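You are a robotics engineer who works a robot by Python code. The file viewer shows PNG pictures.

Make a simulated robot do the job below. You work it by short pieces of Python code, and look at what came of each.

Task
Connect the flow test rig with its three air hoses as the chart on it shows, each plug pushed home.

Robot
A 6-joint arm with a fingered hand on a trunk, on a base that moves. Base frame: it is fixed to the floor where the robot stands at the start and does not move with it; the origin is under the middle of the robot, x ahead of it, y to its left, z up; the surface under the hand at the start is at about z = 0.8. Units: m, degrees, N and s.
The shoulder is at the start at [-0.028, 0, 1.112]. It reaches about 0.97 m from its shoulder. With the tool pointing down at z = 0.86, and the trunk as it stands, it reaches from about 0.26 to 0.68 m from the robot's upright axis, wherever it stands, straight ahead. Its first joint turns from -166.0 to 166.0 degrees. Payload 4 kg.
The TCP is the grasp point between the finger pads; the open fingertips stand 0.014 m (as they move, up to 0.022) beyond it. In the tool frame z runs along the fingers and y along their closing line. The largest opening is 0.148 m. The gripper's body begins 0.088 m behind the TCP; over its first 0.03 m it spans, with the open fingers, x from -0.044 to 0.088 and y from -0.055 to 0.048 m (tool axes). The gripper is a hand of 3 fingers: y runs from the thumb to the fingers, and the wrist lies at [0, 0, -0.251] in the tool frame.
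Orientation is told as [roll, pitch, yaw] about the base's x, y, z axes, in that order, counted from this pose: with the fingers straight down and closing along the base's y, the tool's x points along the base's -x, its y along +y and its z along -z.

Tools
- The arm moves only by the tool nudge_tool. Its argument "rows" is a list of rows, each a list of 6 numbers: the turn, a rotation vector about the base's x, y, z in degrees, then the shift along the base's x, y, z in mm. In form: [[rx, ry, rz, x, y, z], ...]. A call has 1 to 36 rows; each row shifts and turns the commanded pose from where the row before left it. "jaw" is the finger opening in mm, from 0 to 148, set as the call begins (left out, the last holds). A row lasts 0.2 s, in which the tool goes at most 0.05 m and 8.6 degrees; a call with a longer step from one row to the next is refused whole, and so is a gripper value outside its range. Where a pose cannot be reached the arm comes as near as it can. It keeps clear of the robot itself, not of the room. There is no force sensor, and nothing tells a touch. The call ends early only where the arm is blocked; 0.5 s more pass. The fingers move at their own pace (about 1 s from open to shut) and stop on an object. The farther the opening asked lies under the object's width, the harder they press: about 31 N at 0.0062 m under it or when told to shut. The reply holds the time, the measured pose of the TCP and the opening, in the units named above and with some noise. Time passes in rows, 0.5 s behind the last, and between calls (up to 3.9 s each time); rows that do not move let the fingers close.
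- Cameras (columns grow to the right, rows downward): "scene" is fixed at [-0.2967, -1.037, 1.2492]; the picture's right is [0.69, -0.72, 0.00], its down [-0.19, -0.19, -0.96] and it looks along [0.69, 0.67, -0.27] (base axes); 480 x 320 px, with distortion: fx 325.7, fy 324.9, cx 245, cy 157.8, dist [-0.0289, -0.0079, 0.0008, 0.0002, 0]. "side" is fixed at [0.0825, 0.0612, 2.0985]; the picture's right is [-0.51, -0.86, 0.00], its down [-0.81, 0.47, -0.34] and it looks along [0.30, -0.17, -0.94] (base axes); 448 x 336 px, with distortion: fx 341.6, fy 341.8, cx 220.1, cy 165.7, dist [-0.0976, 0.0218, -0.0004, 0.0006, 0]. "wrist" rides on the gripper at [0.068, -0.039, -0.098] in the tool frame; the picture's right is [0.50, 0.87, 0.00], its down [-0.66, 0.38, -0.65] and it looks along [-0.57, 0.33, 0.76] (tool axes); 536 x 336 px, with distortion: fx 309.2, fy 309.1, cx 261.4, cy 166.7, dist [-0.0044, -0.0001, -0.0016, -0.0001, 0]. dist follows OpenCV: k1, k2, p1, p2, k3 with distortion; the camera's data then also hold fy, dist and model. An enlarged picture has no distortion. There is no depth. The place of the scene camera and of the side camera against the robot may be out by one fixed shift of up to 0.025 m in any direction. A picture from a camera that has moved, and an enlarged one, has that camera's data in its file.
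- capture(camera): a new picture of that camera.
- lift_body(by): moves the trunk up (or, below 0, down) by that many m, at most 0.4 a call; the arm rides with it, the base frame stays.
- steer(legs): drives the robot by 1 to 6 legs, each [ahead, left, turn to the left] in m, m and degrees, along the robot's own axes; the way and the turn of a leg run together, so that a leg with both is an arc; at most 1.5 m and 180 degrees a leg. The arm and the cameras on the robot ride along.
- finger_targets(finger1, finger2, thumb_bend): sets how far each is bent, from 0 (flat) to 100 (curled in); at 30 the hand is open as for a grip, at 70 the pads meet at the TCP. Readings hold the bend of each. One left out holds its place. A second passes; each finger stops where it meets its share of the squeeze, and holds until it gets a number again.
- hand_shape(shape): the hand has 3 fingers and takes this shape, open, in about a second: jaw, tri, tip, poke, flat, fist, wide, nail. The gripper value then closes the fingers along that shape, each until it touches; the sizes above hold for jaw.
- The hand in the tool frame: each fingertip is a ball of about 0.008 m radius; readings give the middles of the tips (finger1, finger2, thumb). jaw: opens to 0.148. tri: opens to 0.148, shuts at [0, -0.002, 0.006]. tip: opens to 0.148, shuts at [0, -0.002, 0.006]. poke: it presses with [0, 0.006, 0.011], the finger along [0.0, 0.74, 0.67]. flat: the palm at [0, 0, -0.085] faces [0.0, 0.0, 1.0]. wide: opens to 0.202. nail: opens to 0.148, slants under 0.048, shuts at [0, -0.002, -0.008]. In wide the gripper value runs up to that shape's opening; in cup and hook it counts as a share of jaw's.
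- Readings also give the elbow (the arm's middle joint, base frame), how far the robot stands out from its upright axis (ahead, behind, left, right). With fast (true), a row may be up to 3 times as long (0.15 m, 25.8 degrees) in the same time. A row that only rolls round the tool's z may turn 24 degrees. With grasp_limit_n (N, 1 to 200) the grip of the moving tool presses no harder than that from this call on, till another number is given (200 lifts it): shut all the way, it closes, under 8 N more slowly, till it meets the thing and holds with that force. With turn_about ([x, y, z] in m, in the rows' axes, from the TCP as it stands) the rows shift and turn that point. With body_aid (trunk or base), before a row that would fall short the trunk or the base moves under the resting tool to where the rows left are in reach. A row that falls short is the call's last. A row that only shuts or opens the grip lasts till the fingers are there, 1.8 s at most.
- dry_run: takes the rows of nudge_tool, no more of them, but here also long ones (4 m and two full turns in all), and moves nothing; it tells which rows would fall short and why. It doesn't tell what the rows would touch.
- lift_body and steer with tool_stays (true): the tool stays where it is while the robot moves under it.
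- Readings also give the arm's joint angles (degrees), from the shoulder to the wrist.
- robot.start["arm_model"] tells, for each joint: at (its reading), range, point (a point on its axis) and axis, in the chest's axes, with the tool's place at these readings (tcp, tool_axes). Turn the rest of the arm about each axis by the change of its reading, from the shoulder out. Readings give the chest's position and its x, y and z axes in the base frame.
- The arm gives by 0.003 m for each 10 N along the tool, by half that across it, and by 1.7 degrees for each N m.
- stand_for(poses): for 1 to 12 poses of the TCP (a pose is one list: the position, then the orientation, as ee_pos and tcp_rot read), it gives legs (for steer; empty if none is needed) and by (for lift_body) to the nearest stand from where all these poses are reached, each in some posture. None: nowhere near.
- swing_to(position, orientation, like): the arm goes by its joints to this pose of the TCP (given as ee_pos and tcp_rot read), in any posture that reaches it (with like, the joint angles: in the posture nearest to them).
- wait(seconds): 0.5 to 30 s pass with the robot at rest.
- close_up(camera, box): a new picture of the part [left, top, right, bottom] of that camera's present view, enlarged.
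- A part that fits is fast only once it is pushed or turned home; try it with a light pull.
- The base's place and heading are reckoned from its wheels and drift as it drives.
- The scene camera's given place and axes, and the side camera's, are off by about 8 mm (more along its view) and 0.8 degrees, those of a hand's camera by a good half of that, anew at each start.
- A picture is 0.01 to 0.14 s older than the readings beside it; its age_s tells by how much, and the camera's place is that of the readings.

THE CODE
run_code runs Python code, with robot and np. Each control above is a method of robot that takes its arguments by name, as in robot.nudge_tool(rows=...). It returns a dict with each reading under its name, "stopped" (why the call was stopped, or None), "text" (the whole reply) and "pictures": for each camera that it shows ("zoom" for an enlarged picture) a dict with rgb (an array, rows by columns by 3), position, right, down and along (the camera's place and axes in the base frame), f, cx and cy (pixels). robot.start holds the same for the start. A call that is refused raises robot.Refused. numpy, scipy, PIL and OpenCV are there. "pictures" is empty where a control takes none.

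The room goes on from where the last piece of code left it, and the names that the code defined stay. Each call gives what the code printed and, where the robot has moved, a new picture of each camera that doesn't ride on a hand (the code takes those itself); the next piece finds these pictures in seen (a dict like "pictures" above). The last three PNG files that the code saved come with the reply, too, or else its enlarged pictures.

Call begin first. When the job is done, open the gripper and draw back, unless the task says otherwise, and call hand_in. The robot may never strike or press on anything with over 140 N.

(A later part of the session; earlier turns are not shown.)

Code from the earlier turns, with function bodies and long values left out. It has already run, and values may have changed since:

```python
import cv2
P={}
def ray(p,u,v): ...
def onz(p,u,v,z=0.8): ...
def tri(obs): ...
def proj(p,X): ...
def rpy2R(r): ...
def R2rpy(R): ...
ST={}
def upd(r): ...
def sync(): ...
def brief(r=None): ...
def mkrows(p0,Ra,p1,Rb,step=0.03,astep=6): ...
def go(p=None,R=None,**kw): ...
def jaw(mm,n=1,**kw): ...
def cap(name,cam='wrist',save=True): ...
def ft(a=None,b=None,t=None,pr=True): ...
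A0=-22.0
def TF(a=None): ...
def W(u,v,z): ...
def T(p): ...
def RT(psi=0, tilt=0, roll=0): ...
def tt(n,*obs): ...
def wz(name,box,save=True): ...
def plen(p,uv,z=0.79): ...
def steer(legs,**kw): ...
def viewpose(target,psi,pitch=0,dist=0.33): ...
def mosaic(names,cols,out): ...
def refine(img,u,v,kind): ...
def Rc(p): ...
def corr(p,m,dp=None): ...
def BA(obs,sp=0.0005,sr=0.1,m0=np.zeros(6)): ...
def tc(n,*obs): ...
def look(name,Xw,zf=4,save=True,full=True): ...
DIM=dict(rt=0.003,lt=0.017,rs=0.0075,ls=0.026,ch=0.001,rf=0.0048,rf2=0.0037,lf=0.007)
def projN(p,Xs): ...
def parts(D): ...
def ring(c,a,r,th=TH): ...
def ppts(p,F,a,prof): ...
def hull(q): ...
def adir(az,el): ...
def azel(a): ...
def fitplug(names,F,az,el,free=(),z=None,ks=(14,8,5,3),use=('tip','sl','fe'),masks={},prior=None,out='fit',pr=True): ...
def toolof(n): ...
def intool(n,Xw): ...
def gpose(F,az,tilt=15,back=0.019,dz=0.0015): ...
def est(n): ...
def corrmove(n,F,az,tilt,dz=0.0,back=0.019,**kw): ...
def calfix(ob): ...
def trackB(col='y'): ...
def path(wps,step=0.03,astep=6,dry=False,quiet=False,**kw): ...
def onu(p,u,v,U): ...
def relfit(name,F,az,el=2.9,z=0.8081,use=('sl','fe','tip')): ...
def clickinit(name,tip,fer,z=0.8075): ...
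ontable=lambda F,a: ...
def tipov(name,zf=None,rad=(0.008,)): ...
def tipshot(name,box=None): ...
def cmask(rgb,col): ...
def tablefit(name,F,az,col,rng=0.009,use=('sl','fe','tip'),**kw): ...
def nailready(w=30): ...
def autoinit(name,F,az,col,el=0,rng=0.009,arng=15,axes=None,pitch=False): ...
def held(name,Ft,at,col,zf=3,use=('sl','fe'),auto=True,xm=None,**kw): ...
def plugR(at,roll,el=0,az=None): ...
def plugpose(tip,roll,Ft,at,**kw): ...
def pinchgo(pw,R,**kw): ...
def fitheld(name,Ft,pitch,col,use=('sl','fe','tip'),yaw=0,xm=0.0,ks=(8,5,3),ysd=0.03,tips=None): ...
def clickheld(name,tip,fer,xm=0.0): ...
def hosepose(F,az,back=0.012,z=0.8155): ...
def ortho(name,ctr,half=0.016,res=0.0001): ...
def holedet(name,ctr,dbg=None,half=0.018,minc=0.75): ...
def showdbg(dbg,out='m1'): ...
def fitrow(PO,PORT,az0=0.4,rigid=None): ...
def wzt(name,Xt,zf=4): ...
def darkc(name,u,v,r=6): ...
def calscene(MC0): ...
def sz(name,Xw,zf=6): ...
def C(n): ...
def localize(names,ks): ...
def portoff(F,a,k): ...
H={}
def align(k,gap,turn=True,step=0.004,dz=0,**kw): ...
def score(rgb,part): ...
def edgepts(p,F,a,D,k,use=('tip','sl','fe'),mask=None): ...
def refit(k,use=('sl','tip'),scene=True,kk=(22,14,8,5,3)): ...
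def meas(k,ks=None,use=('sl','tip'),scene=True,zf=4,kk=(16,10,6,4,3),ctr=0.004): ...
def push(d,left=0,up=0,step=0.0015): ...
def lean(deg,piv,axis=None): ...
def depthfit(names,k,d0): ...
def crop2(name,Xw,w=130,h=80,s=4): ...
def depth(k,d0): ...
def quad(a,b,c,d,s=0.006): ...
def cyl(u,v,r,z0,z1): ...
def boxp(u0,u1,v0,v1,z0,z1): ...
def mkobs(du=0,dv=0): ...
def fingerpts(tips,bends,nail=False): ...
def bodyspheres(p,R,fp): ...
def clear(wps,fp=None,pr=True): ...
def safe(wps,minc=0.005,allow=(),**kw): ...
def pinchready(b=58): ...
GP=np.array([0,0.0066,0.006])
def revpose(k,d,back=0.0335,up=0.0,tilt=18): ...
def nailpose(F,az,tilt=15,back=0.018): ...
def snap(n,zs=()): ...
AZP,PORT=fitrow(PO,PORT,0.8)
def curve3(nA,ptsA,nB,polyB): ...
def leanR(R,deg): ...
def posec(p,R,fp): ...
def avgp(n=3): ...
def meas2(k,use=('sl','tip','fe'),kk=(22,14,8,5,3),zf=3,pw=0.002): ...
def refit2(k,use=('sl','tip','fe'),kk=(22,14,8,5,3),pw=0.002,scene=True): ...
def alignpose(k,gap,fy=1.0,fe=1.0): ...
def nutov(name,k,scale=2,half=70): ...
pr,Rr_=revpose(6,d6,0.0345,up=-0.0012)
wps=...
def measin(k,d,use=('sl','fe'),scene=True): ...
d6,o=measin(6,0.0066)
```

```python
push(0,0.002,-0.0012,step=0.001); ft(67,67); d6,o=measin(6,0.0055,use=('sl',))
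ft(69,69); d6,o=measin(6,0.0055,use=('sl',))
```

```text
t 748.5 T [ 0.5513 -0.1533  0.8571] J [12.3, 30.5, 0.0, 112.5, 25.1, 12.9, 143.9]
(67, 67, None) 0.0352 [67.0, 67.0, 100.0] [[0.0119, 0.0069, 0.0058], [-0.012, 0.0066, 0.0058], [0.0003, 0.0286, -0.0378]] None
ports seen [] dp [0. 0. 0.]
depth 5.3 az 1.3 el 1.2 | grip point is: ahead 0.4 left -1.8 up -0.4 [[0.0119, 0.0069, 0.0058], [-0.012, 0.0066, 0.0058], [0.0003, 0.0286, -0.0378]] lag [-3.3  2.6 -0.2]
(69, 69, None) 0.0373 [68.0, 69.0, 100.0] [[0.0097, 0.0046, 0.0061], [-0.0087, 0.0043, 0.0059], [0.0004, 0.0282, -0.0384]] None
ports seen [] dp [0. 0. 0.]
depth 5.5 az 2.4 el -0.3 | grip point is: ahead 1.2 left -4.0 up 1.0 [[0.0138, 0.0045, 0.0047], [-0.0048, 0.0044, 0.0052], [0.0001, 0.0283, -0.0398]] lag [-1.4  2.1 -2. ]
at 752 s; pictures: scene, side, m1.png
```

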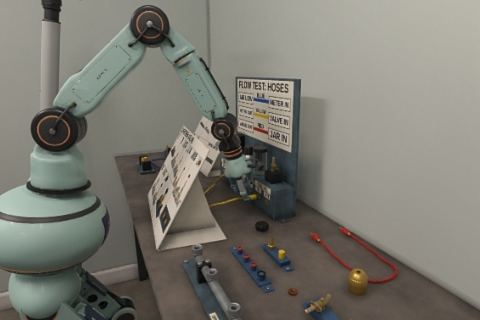

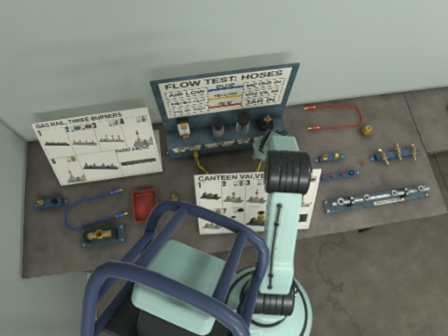

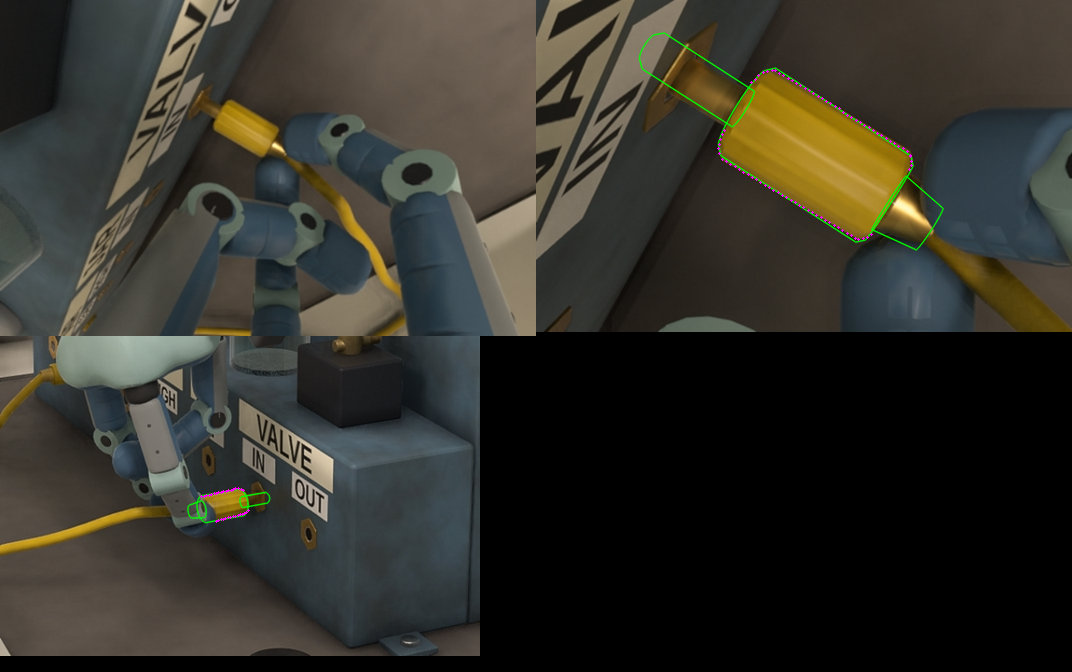

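```python
push(0,-0.0018,0,step=0.001); push(0.002,0,0,step=0.001); d6,o=measin(6,0.006,use=('sl',))
push(0.002,0,0,step=0.001); d6,o=measin(6,d6+0.001,use=('sl',))
```

```text
t 752.6 T [ 0.5501 -0.1536  0.8584] J [12.4, 30.5, 0.0, 112.5, 25.3, 12.9, 143.5]
t 753.2 T [ 0.5502 -0.1539  0.8571] J [12.4, 30.6, 0.0, 112.2, 24.9, 13.2, 144.0]
ports seen [] dp [0. 0. 0.]
depth 6.2 az 3.3 el -0.5 | grip point is: ahead 0.5 left -3.5 up 0.3 [[0.0138, 0.0045, 0.0047], [-0.0048, 0.0044, 0.0052], [0.0001, 0.0283, -0.0398]] lag [-0.2  1.3 -0.2]
t 754.3 T [ 0.5519 -0.1531  0.8586] J [12.4, 30.7, 0.0, 111.9, 24.3, 13.4, 144.7]
ports seen [] dp [0. 0. 0.]
depth 5.5 az 2.1 el 0.4 | grip point is: ahead -0.8 left -2.5 up 0.2 [[0.0141, 0.0058, 0.0048], [-0.0053, 0.0067, 0.004], [0.0001, 0.0283, -0.0398]] lag [0.3 1.1 0.1]
at 755 s; pictures: scene, side, m1.png
```

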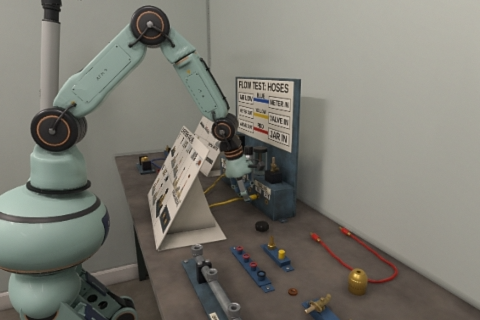

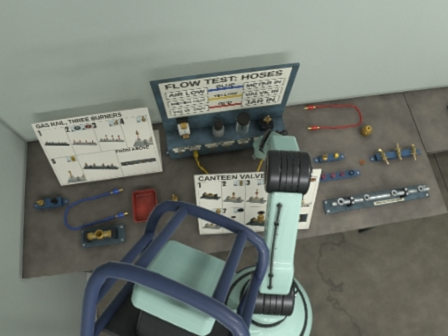

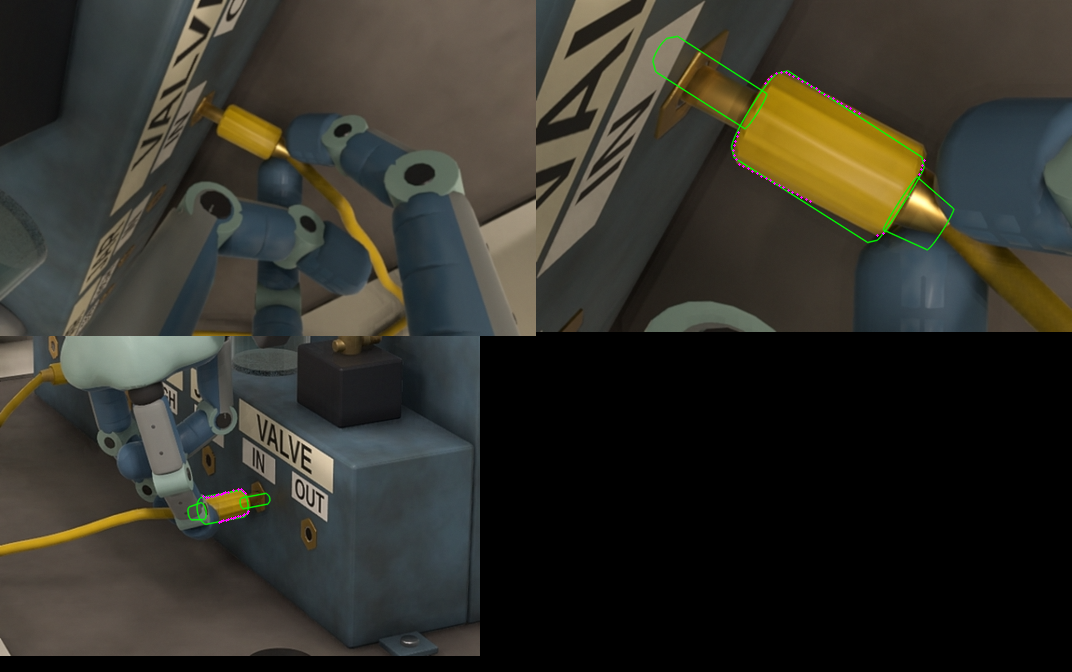

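```python
push(0,0.003,0,step=0.001); d6,o=measin(6,0.006,use=('sl',)); print(ST['r']['bend'])
```

```text
t 755.7 T [ 0.552  -0.1505  0.8564] J [12.0, 30.8, 0.0, 112.1, 24.3, 12.7, 145.0]
ports seen [] dp [0. 0. 0.]
depth 5.3 az -0.1 el 4.4 | grip point is: ahead -1.4 left -3.4 up -2.0 [[0.0141, 0.0076, 0.005], [-0.0038, 0.0066, 0.0049], [0.0001, 0.0283, -0.0398]] lag [0.1 0.9 0.5]
[66.0, 71.0, 100.0]
at 756 s; pictures: scene, side, m1.png
```

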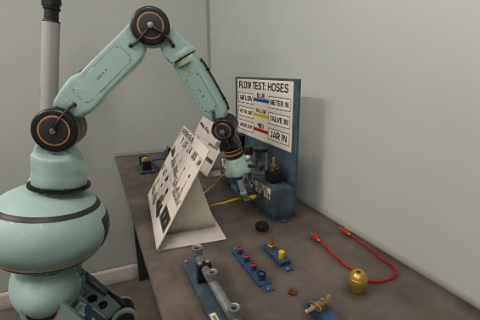

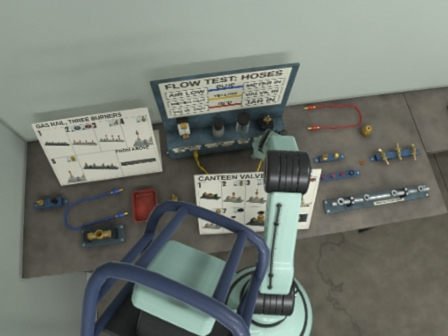

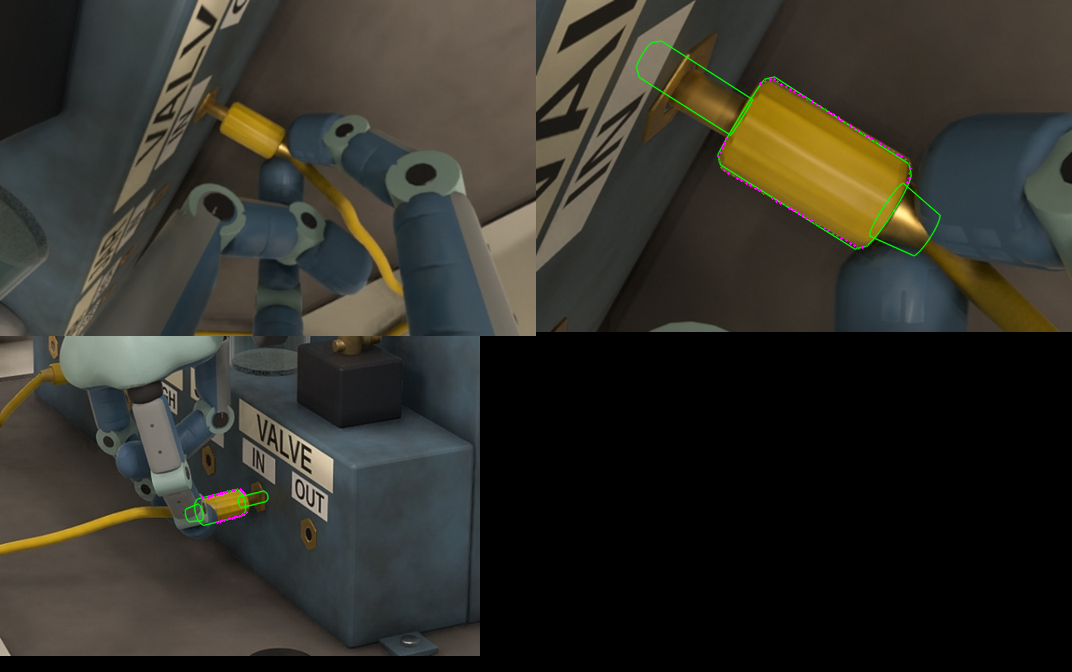

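```python
def axov(name,k,d,scale=2,ctr=0.016,w=530,h=330):
    c=C(name); n=adir(AZP,0); F=PORT[k]-n*(0.016-d); uv=proj(c,F-n*(ctr-0.008)); x0,y0=uv[0]-w/2/scale,uv[1]-h/2/scale
    A=np.float32([[scale,0,-x0*scale],[0,scale,-y0*scale]]); big=cv2.warpAffine(P[name]['rgb'],A,(w,h),flags=cv2.INTER_CUBIC); big=(255*(big/255.)**0.75).astype(np.uint8)
    def dq(q,col): cv2.polylines(big,[np.round((q-[x0,y0])*scale*16).astype(np.int32)],True,col,1,cv2.LINE_AA,4)
    for m in('sl','fe'): dq(hull(ppts(c,F,n,parts(DIM)[m])).astype(float),(0,255,0))
    lat=np.cross([0,0,1.],n); t6=(np.arange(6)*np.pi/3)[:,None]; dq(projN(c,PORT[k]+0.0098*(np.sin(t6)*lat+np.cos(t6)*np.array([0,0,1.]))),(0,255,255))
    P['x_'+name]={'rgb':big}; return 'x_'+name
mosaic([axov('h0',6,0.006,1.4),axov('h1',6,0.006,4)],2,'m')
```

```text
at 756 s; pictures: m.png
```

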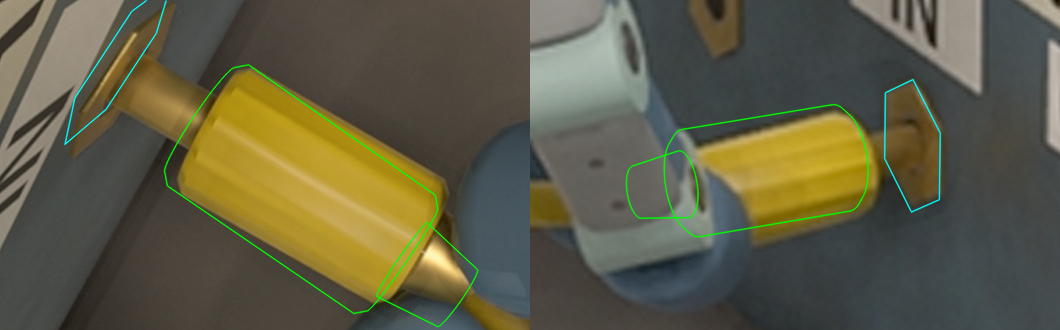

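```python
def axlook(k,d):
    upd(robot.wait(seconds=0.5)); n=adir(AZP,0); F=PORT[k]-n*(0.016-d); look('h0',F-n*0.008,3,save=False); sz('h1',F)
    mosaic([axov('h0',k,d,1.4),axov('h1',k,d,4)],2,'m'); print('tips',ST['r']['fingertips'][:2],ST['r']['bend'],'cmd',T(ST['cp']),'lag',(T(ST['cp']-avgp(2))*1000).round(1))
push(0,0.0007,0.0022,step=0.001); axlook(6,0.007)
```

```text
t 757.0 T [ 0.5532 -0.1504  0.8594] J [11.9, 30.6, 0.0, 112.1, 24.0, 12.8, 145.4]
tips [[0.0146, 0.0057, 0.0047], [-0.0042, 0.006, 0.0054]] [66.0, 71.0, 100.0] cmd [ 0.552  -0.1487  0.8591] lag [-1.4  1.6 -0.3]
at 758 s; pictures: scene, side, m.png
```

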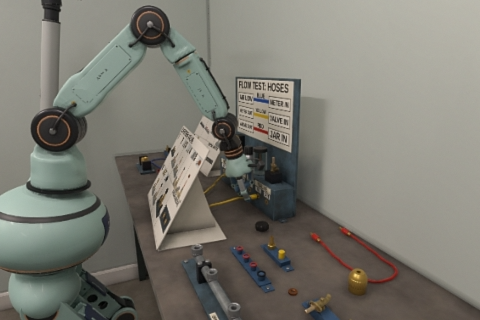

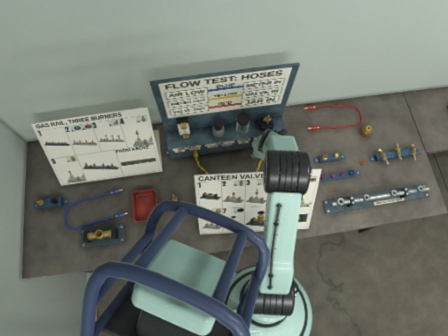

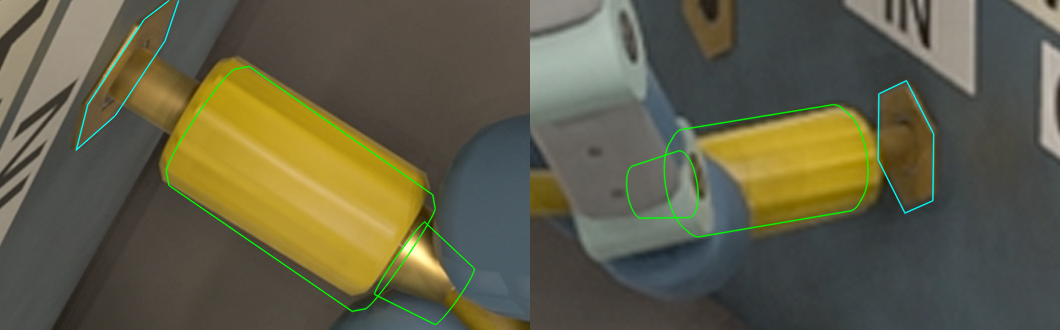

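```python
push(0,0.0008,0.0007,step=0.001); push(0.002,0,0,step=0.001); push(0.002,0,0,step=0.001); axlook(6,0.011)
```

```text
t 758.9 T [ 0.5537 -0.1498  0.8588] J [11.8, 30.5, 0.0, 112.0, 23.6, 12.9, 145.9]
t 759.6 T [ 0.5554 -0.1494  0.86  ] J [11.7, 30.6, 0.0, 111.6, 22.8, 13.3, 146.8]
t 760.3 T [ 0.5562 -0.1494  0.8601] J [11.7, 30.6, 0.0, 111.5, 22.6, 13.3, 147.0]
tips [[0.0146, 0.0057, 0.0047], [-0.0046, 0.0074, 0.0047]] [66.0, 71.0, 100.0] cmd [ 0.556  -0.1479  0.8598] lag [-0.3  1.5 -0.3]
at 762 s; pictures: scene, side, m.png
```

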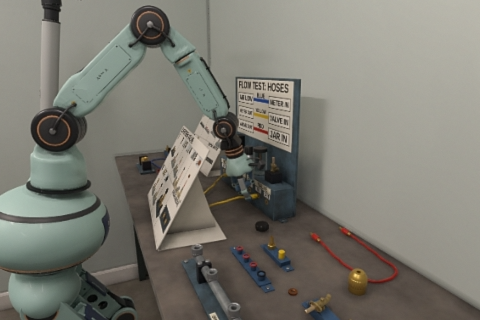

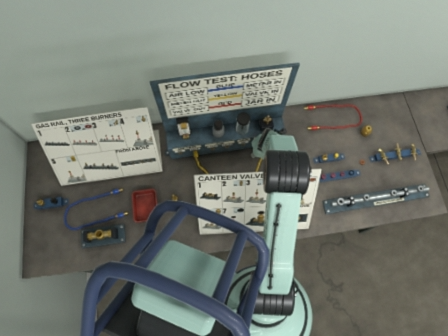

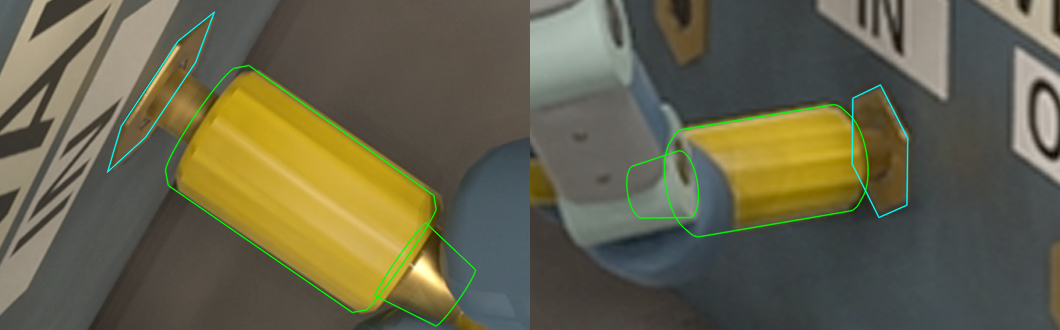

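```python
push(-0.003,0,0,step=0.001); ft(64,64); push(0,-0.0042,-0.0005,step=0.002); print(T(avgp(3)))
ft(67,67); ft(69,69); axlook(6,0.010)
```

```text
t 762.7 T [ 0.554  -0.1494  0.8602] J [11.7, 30.4, 0.0, 112.0, 23.3, 13.0, 146.3]
(64, 64, None) 0.0357 [64.0, 64.0, 100.0] [[0.0168, 0.0092, 0.0048], [-0.0159, 0.01, 0.0063], [-0.0001, 0.0282, -0.0378]] None
t 765.0 T [ 0.5552 -0.1534  0.8595] J [12.3, 30.5, 0.0, 111.9, 24.5, 13.0, 144.5]
[ 0.5552 -0.1533  0.8595]
(67, 67, None) 0.0355 [67.0, 67.0, 100.0] [[0.0117, 0.0066, 0.0058], [-0.0118, 0.0071, 0.0064], [-0.0001, 0.0282, -0.0378]] None
(69, 69, None) 0.0363 [69.0, 68.0, 100.0] [[0.009, 0.0041, 0.0064], [-0.0096, 0.0054, 0.0064], [-0.0005, 0.0279, -0.0389]] None
tips [[0.009, 0.0041, 0.0064], [-0.0106, 0.0043, 0.006]] [69.0, 69.0, 100.0] cmd [ 0.553  -0.1521  0.8593] lag [-0.1  1.7  1.1]
at 770 s; pictures: scene, side, m.png
```

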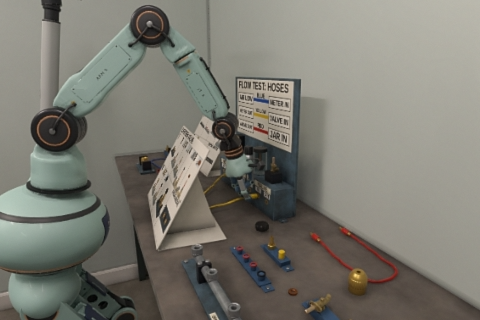

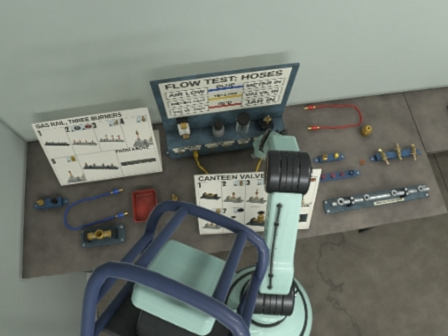

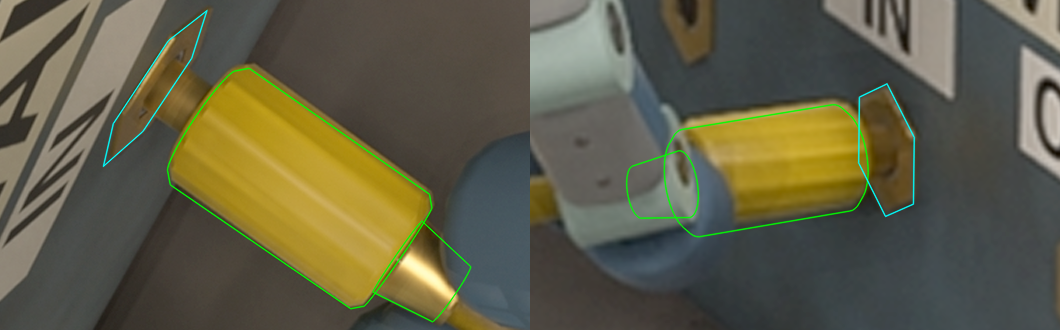

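```python
push(0,0,-0.0013,step=0.001); push(0.002,0,0,step=0.001); push(0.002,0,0,step=0.001); ft(73,73); axlook(6,0.011)
```

```text
t 770.6 T [ 0.5531 -0.1538  0.8582] J [12.3, 30.5, 0.0, 112.0, 24.4, 13.1, 144.6]
t 771.5 T [ 0.555  -0.1534  0.8582] J [12.3, 30.9, 0.0, 111.5, 23.9, 13.3, 145.1]
t 772.1 T [ 0.5554 -0.1536  0.858 ] J [12.3, 31.0, 0.0, 111.2, 23.5, 13.5, 145.5]
(73, 73, None) 0.037 [69.0, 68.0, 100.0] [[0.0089, 0.0055, 0.0062], [-0.0105, 0.005, 0.0065], [0.0001, 0.0279, -0.0398]] None
tips [[0.0089, 0.0055, 0.0062], [-0.0105, 0.005, 0.0065]] [69.0, 68.0, 100.0] cmd [ 0.557  -0.1521  0.858 ] lag [1.5 1.6 0.2]
at 775 s; pictures: scene, side, m.png
```

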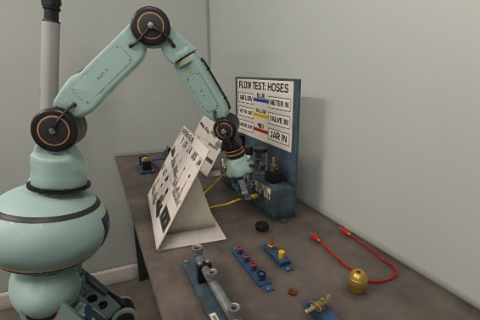

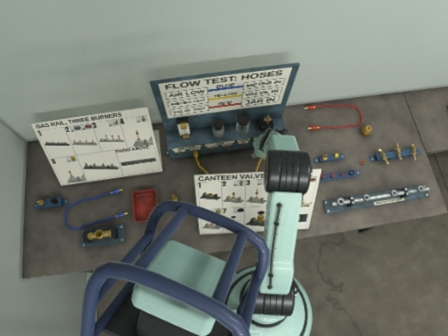

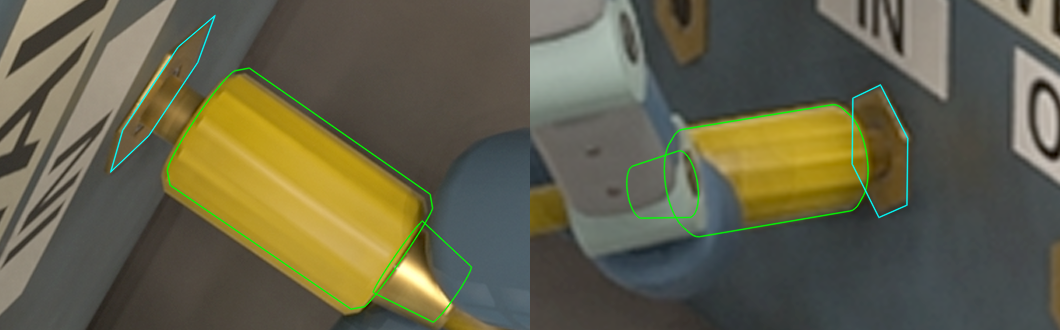

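```python
def pushsteps(k,n,d=0.002,dd=0.014):
    ims=[]
    for i in range(n):
        go(ST['cp']+adir(AZP,0)*d,None,step=0.001,quiet=True); p=avgp(2); print('cmd %.4f lag'%T(ST['cp'])[0],(T(ST['cp']-p)*1000).round(1),ST['r']['fingertips'][:2],ST['r']['bend'])
        look('s%d'%i,PORT[k]-adir(AZP,0)*0.014,3,save=False); ims.append('s%d'%i)
    mosaic(ims,2,'m1'); axlook(k,dd)
pushsteps(6,4)
```

```text
cmd 0.5590 lag [2.3 2.3 0.9] [[0.0086, 0.0059, 0.0061], [-0.0097, 0.0057, 0.0056]] [69.0, 68.0, 100.0]
cmd 0.5610 lag [ 2.4  2.5 -0.5] [[0.0087, 0.0078, 0.0064], [-0.0098, 0.0073, 0.0063]] [69.0, 68.0, 100.0]
cmd 0.5630 lag [ 2.   1.3 -0.3] [[0.0086, 0.0081, 0.0064], [-0.0105, 0.0084, 0.0058]] [68.0, 67.0, 100.0]
cmd 0.5650 lag [1.5 1.3 0.9] [[0.0079, 0.006, 0.0057], [-0.0091, 0.0068, 0.0044]] [69.0, 68.0, 100.0]
tips [[0.0079, 0.006, 0.0057], [-0.0091, 0.0068, 0.0044]] [69.0, 68.0, 100.0] cmd [ 0.565  -0.1519  0.858 ] lag [1.5 1.3 0.9]
at 783 s; pictures: scene, side, m1.png, m.png
```

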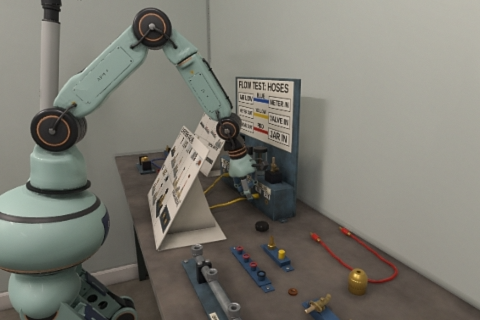

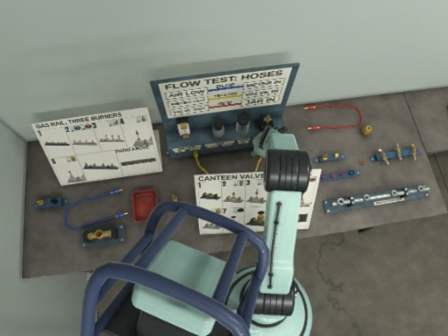

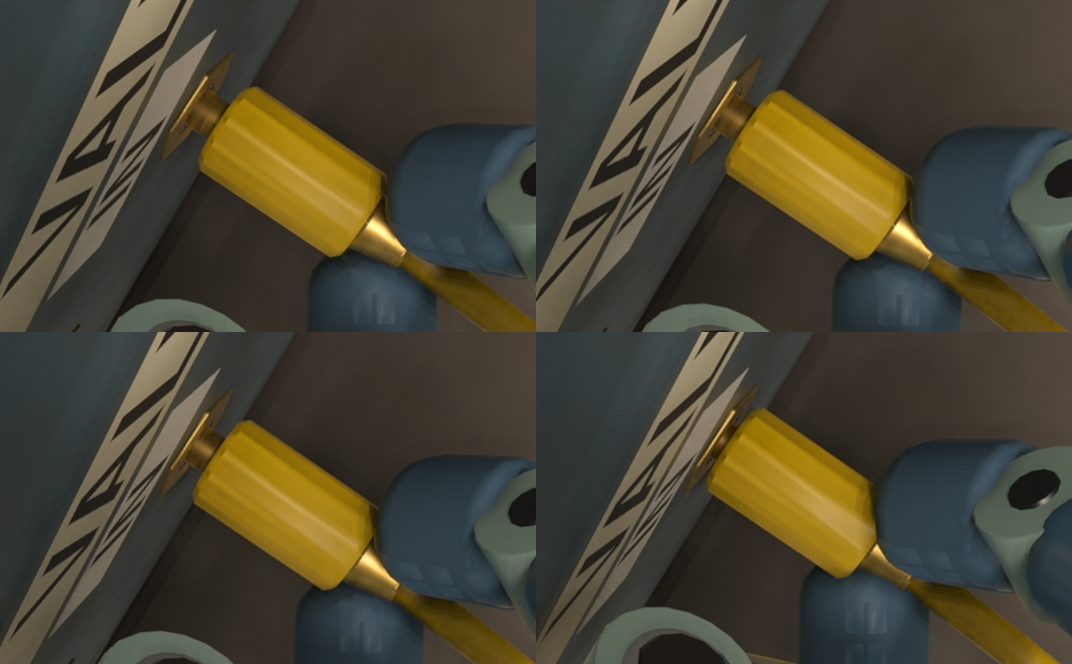

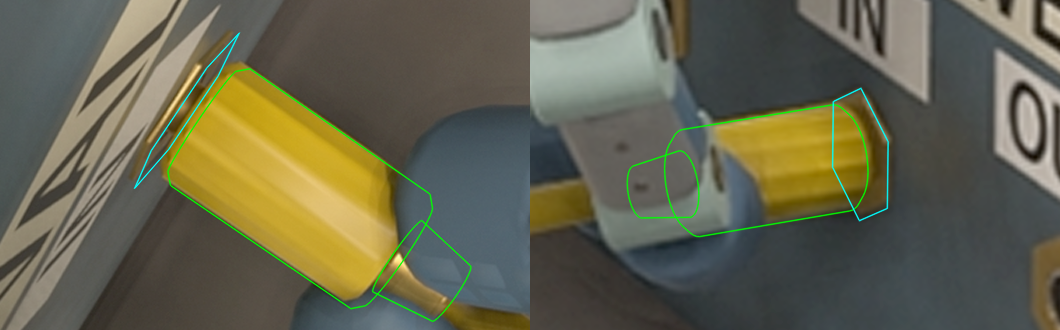

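```python
pushsteps(6,4,0.0018,0.016)
```

```text
cmd 0.5668 lag [2.  2.7 1.8] [[0.0079, 0.006, 0.0057], [-0.0091, 0.0068, 0.0044]] [69.0, 68.0, 100.0]
cmd 0.5686 lag [2.6 1.2 0.7] [[0.0079, 0.006, 0.0057], [-0.0089, 0.007, 0.0057]] [70.0, 68.0, 100.0]
cmd 0.5704 lag [4.  1.5 0.7] [[0.008, 0.0071, 0.0059], [-0.0094, 0.0072, 0.0064]] [70.0, 68.0, 100.0]
cmd 0.5722 lag [3.8 2.2 0.9] [[0.008, 0.0071, 0.0059], [-0.0102, 0.0078, 0.0059]] [69.0, 68.0, 100.0]
tips [[0.008, 0.0071, 0.0059], [-0.0102, 0.0078, 0.0059]] [69.0, 68.0, 100.0] cmd [ 0.5722 -0.1518  0.858 ] lag [3.8 2.2 0.9]
at 791 s; pictures: scene, side, m1.png, m.png
```

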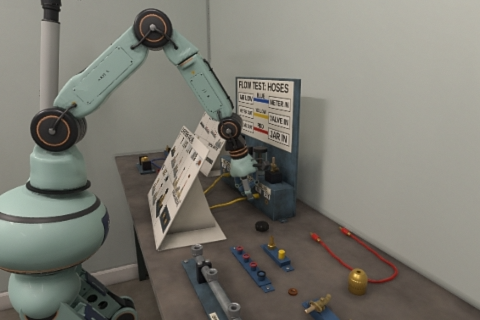

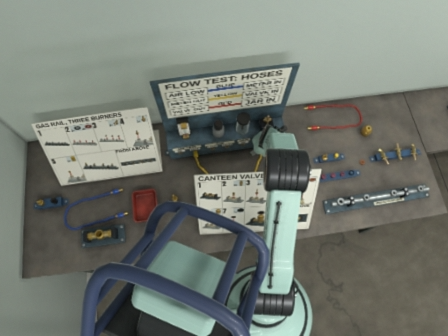

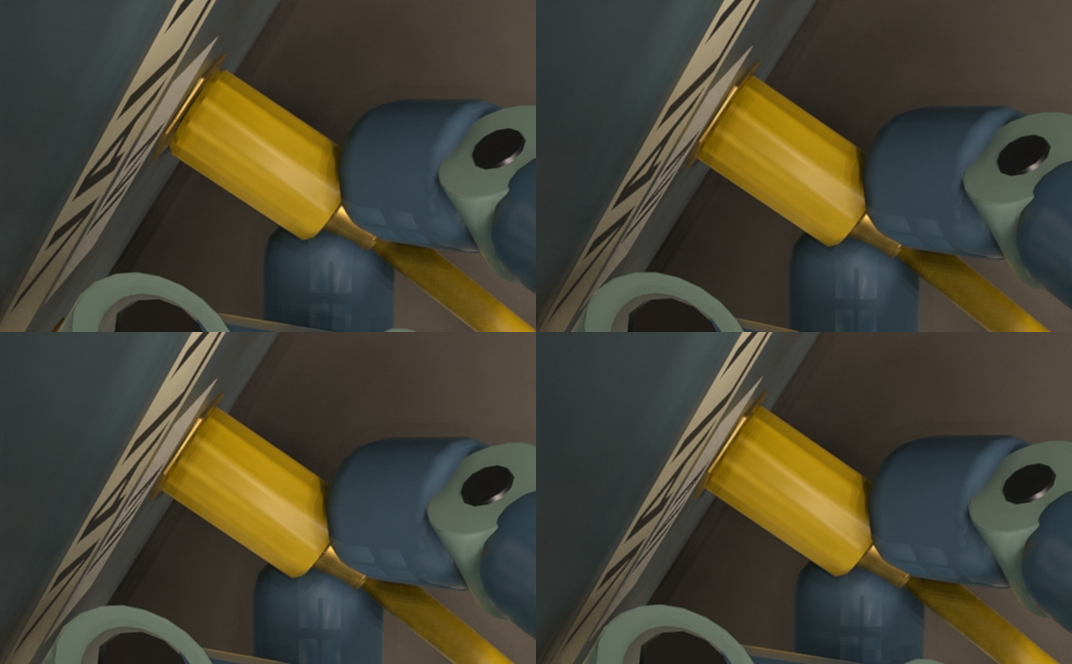

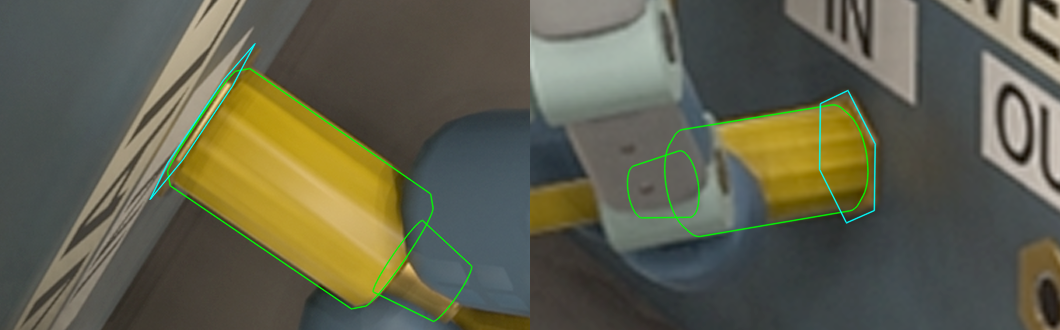

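```python
pushsteps(6,4,-0.003,0.016)
```

```text
cmd 0.5692 lag [2.6 1.5 1. ] [[0.0076, 0.0062, 0.0049], [-0.01, 0.0067, 0.0064]] [70.0, 68.0, 100.0]
cmd 0.5662 lag [0.3 2.1 1.5] [[0.0078, 0.0051, 0.0039], [-0.0084, 0.005, 0.005]] [70.0, 69.0, 100.0]
cmd 0.5632 lag [-0.   2.4  0.6] [[0.0076, 0.0044, 0.003], [-0.0094, 0.0043, 0.0048]] [70.0, 69.0, 100.0]
cmd 0.5602 lag [-1.3  1.7  0.7] [[0.0083, 0.0016, 0.0035], [-0.0095, 0.0034, 0.0052]] [71.0, 70.0, 100.0]
tips [[0.0083, 0.0016, 0.0035], [-0.0095, 0.0034, 0.0052]] [71.0, 70.0, 100.0] cmd [ 0.5602 -0.152   0.858 ] lag [-1.2  1.6  0.7]
at 800 s; pictures: scene, side, m1.png, m.png
```

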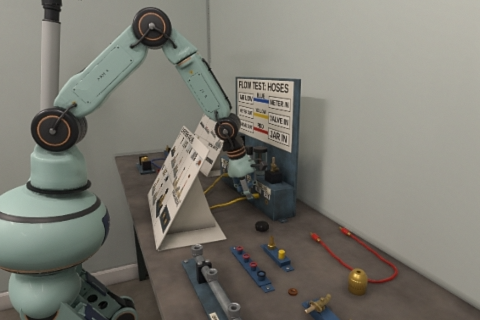

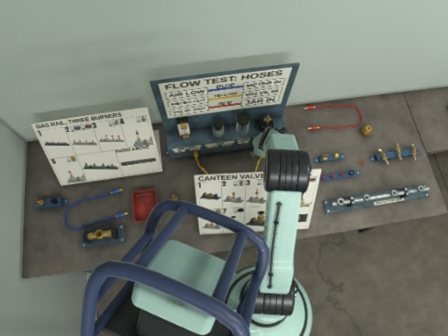

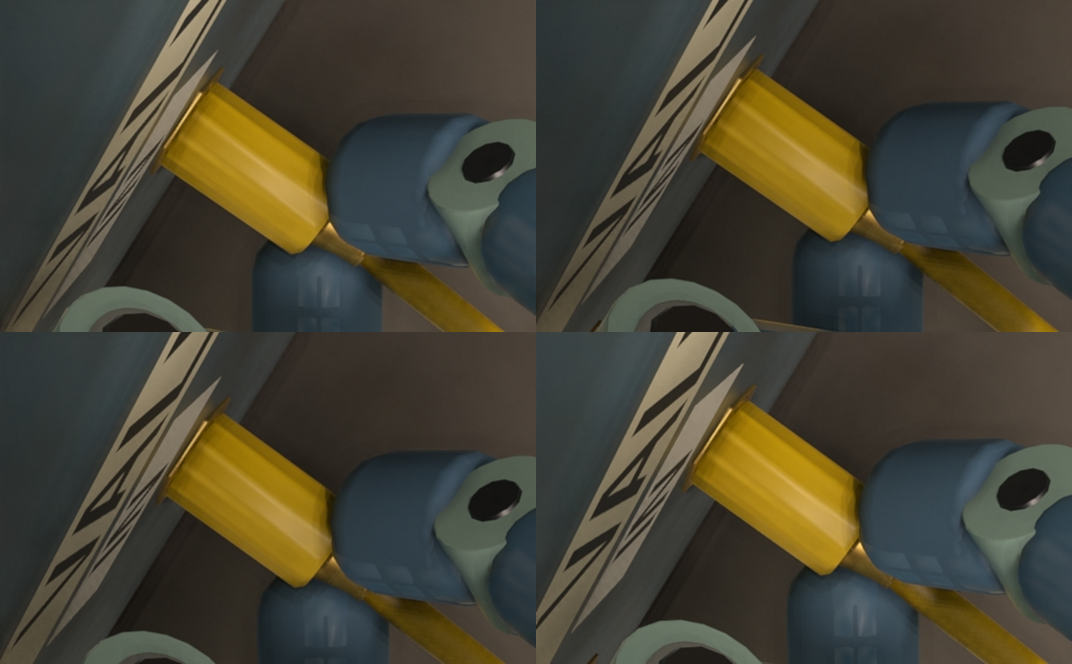

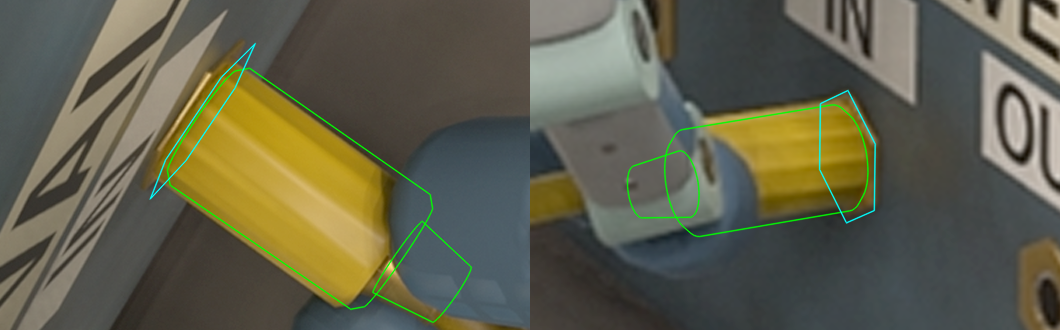

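```python
ft(61,61); push(-0.006,0,0.03,step=0.006)
upd(robot.wait(seconds=1)); look('a1',PORT[6]-adir(0,0)*0.012,4,save=False); print(depth(6,0.016)); 
safe([(W(0.525,-0.152,0.92),RT(AZP-180,-10)),(W(0.513,-0.15,0.95),RT(-170,0))],step=0.015)
sz('a2',PORT[6],6); sz('a3',PORT[2],6); r=robot.close_up(camera='side',box=[290,80,400,162]); P['a4']=r['pictures']['zoom']
mosaic(['a1','a2','a3','a4'],2,'m')
```

```text
(61, 61, None) 0.0377 [61.0, 61.0, 100.0] [[0.0223, 0.0117, 0.0062], [-0.0218, 0.0123, 0.0061], [-0.0001, 0.0273, -0.039]] None
t 802.8 T [ 0.5569 -0.1531  0.8859] J [12.3, 27.3, 0.0, 111.5, 19.3, 16.4, 149.9]
depth 17.5 mm (sleeve to nut -1.5) dz 0.8 tcp [ 0.5571 -0.1533  0.8862] cmd [ 0.5542 -0.1521  0.888 ] [[0.0223, 0.0117, 0.0062], [-0.0218, 0.0123, 0.0061], [0.0001, 0.0275, -0.0385]]
0.017460328964266074
every row is in reach
t 806.0 T [ 0.5149 -0.1525  0.95  ] J [11.5, 23.3, 0.0, 102.2, 2.3, 46.7, 157.6]
at 806 s; pictures: scene, side, m1.png, m.png
```

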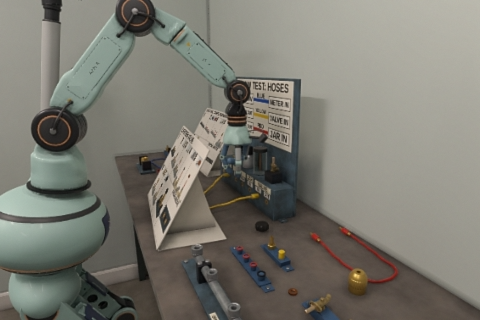

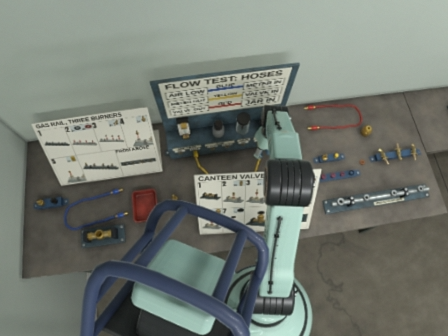

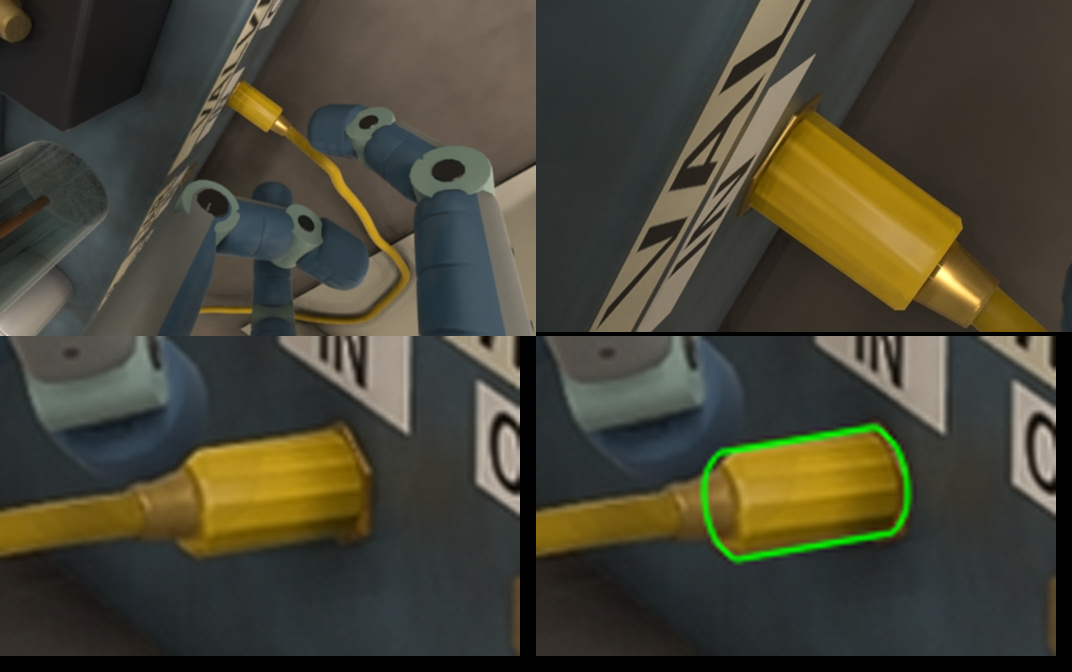

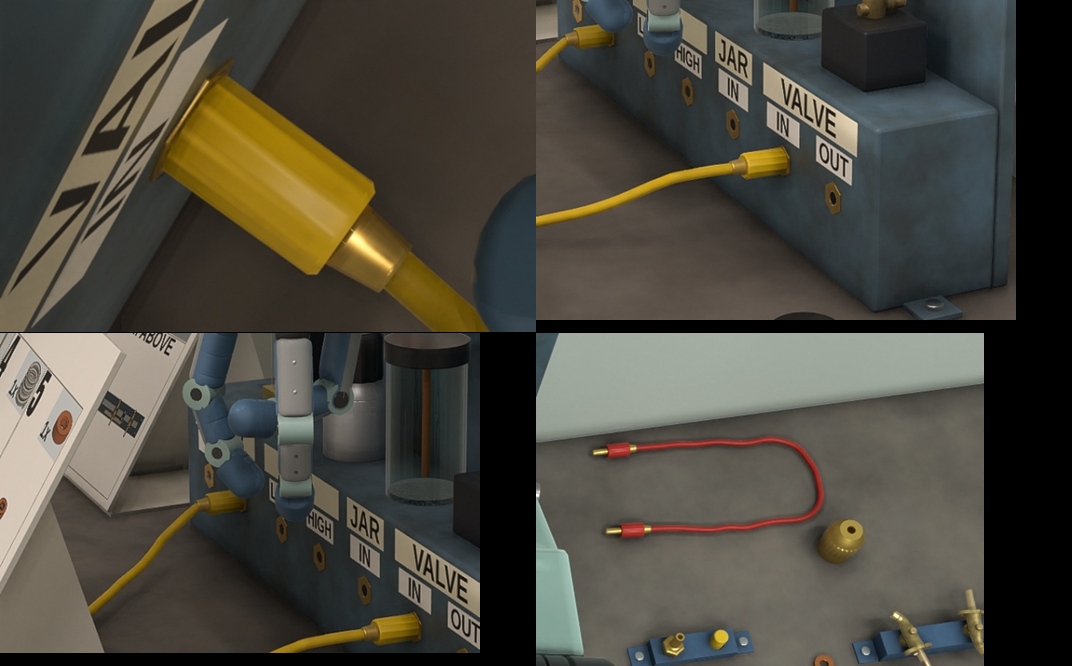

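```python
safe([(W(0.513,-0.15,1.13),RT(-170,0)),(W(0.513,-0.2,1.13),RT(-90,0)),(W(0.513,-0.2,1.13),RT(0,0))],astep=8,step=0.03,minc=0.01)
b=ST['r']['robot x, y, heading']; print(T([b[0],b[1],0]),b[2]-A0,ST['r']['stands out'])
steer([[0,-0.14,0]])
ft(45,45,None,pr=False); ft(None,None,45,pr=False); upd(robot.hand_shape(shape='tip')); jaw(25,3)
safe([(W(0.56,-0.40,1.10),RT(60,0)),(W(0.64,-0.42,0.98),RT(150,0))],astep=8,step=0.03,minc=0.01)
upd(robot.wait(seconds=0.5)); cap('a1',save=False); sz('a2',W(0.68,-0.5,0.81),3); mosaic(['a1','a2'],2,'m')
```

```text
every row is in reach
t 812.0 T [ 0.5137 -0.2025  1.1292] J [18.3, 13.3, 0.0, 86.1, 3.1, 72.4, -18.6]
[ 0.0479 -0.0591  0.    ] 0.3000000000000007 [0.513, 0.286, 0.359, 0.26]
t 813.9 p [0.3503, -0.5092, 1.1295] rot [0.5, 0.2, -112.3] w 0.0368 J [18.2, 13.3, 0.0, 86.1, 3.1, 72.4, -18.4] stop None
base [ 0.0507 -0.198 ] 0.1999999999999993 stands [0.513, 0.286, 0.359, 0.26] tcp [ 0.5155 -0.3409  1.1295]
every row is in reach
t 824.5 T [ 0.6407 -0.4191  0.9791] J [20.7, 44.1, 0.0, 58.2, 3.0, 69.8, -171.2]
at 825 s; pictures: scene, side, m.png
```

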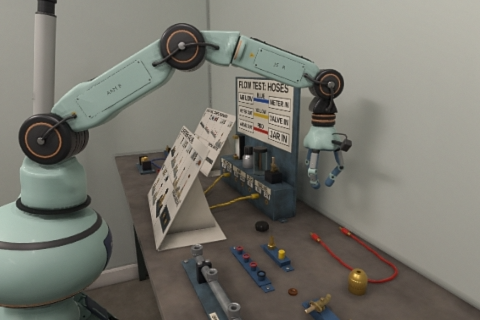

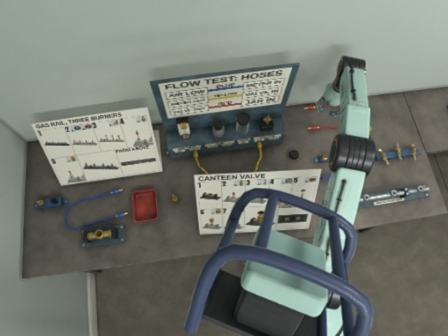

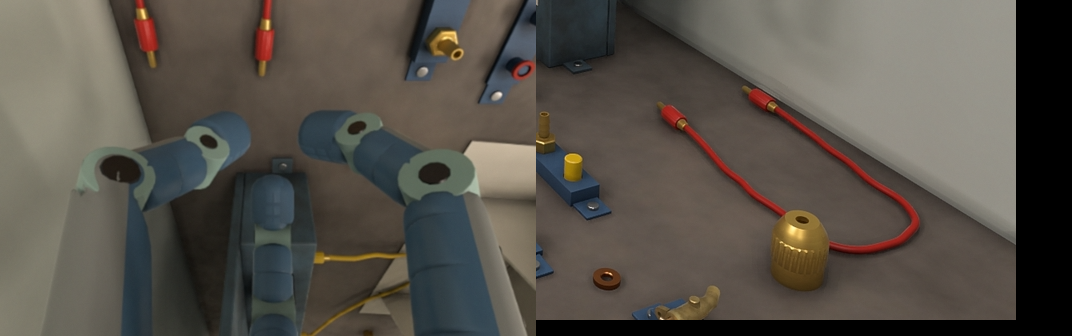

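```python
COL='r'
FR,azR=clickinit('a1',(262,76),(267,20)); print(T(FR),azR)
FR2,azR2=clickinit('a1',(154,68),(142,9)); print(T(FR2),azR2)
safe([(W(0.63,-0.43,0.98),RT(60,0)),(W(0.63,-0.43,0.98),RT(-60,0)),(W(0.64,-0.44,0.96),RT(-180,0)),(W(0.665,-0.44,0.87),RT(-180,0))],astep=12,step=0.02,minc=0.01)
upd(robot.wait(seconds=0.5)); look('a5',FR-adir(azR,0)*0.01,3,save=False); mosaic(['a5_f','a5'],2,'m')
```

```text
[ 0.6452 -0.3971  0.8075] 85.29534277244676
[ 0.7448 -0.4046  0.8075] 88.37473176917234
every row is in reach
Traceback (most recent call last):
  File "code166", line 4, in <module>
    safe([(W(0.63,-0.43,0.98),RT(60,0)),(W(0.63,-0.43,0.98),RT(-60,0)),(W(0.64,-0.44,0.96),RT(-180,0)),(W(0.665,-0.44,0.87),RT(-180,0))],astep=12,step=0.02,minc=0.01)
    ~~~~^^^^^^^^^^^^^^^^^^^^^^^^^^^^^^^^^^^^^^^^^^^^^^^^^^^^^^^^^^^^^^^^^^^^^^^^^^^^^^^^^^^^^^^^^^^^^^^^^^^^^^^^^^^^^^^^^^^^^^^^^^^^^^^^^^^^^^^^^^^^^^^^^^^^^^^^^^^^^^
  File "code91", line 60, in safe
    return path(wps,**kw)
  File "code41", line 11, in path
    r=upd(robot.nudge_tool(rows=rows[i:i+36],**kw))
          ~~~~~~~~~~~~~~~~^^^^^^^^^^^^^^^^^^^^^^^^
Refused: row 19 steps farther than a row can; nothing moved
at 825 s; pictures: scene, side
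```

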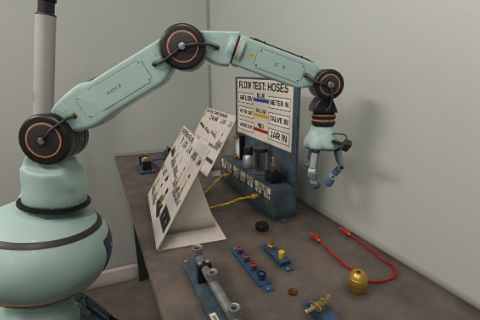

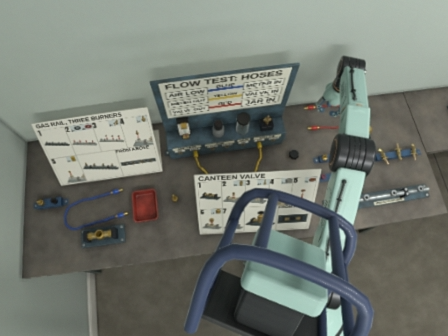

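```python
safe([(W(0.63,-0.43,0.98),RT(60,0)),(W(0.63,-0.43,0.98),RT(-60,0)),(W(0.64,-0.44,0.96),RT(-180,0)),(W(0.655,-0.42,0.87),RT(-180,0))],astep=8,step=0.02,minc=0.01)
upd(robot.wait(seconds=0.5)); look('a5',FR-adir(azR,0)*0.01,3,save=False); mosaic(['a5_f','a5'],2,'m')
```

```text
every row is in reach
t 835.2 T [ 0.6573 -0.4204  0.8712] J [19.8, 54.9, 0.0, 55.2, 3.0, 62.3, 159.1]
at 836 s; pictures: scene, side, m.png
```

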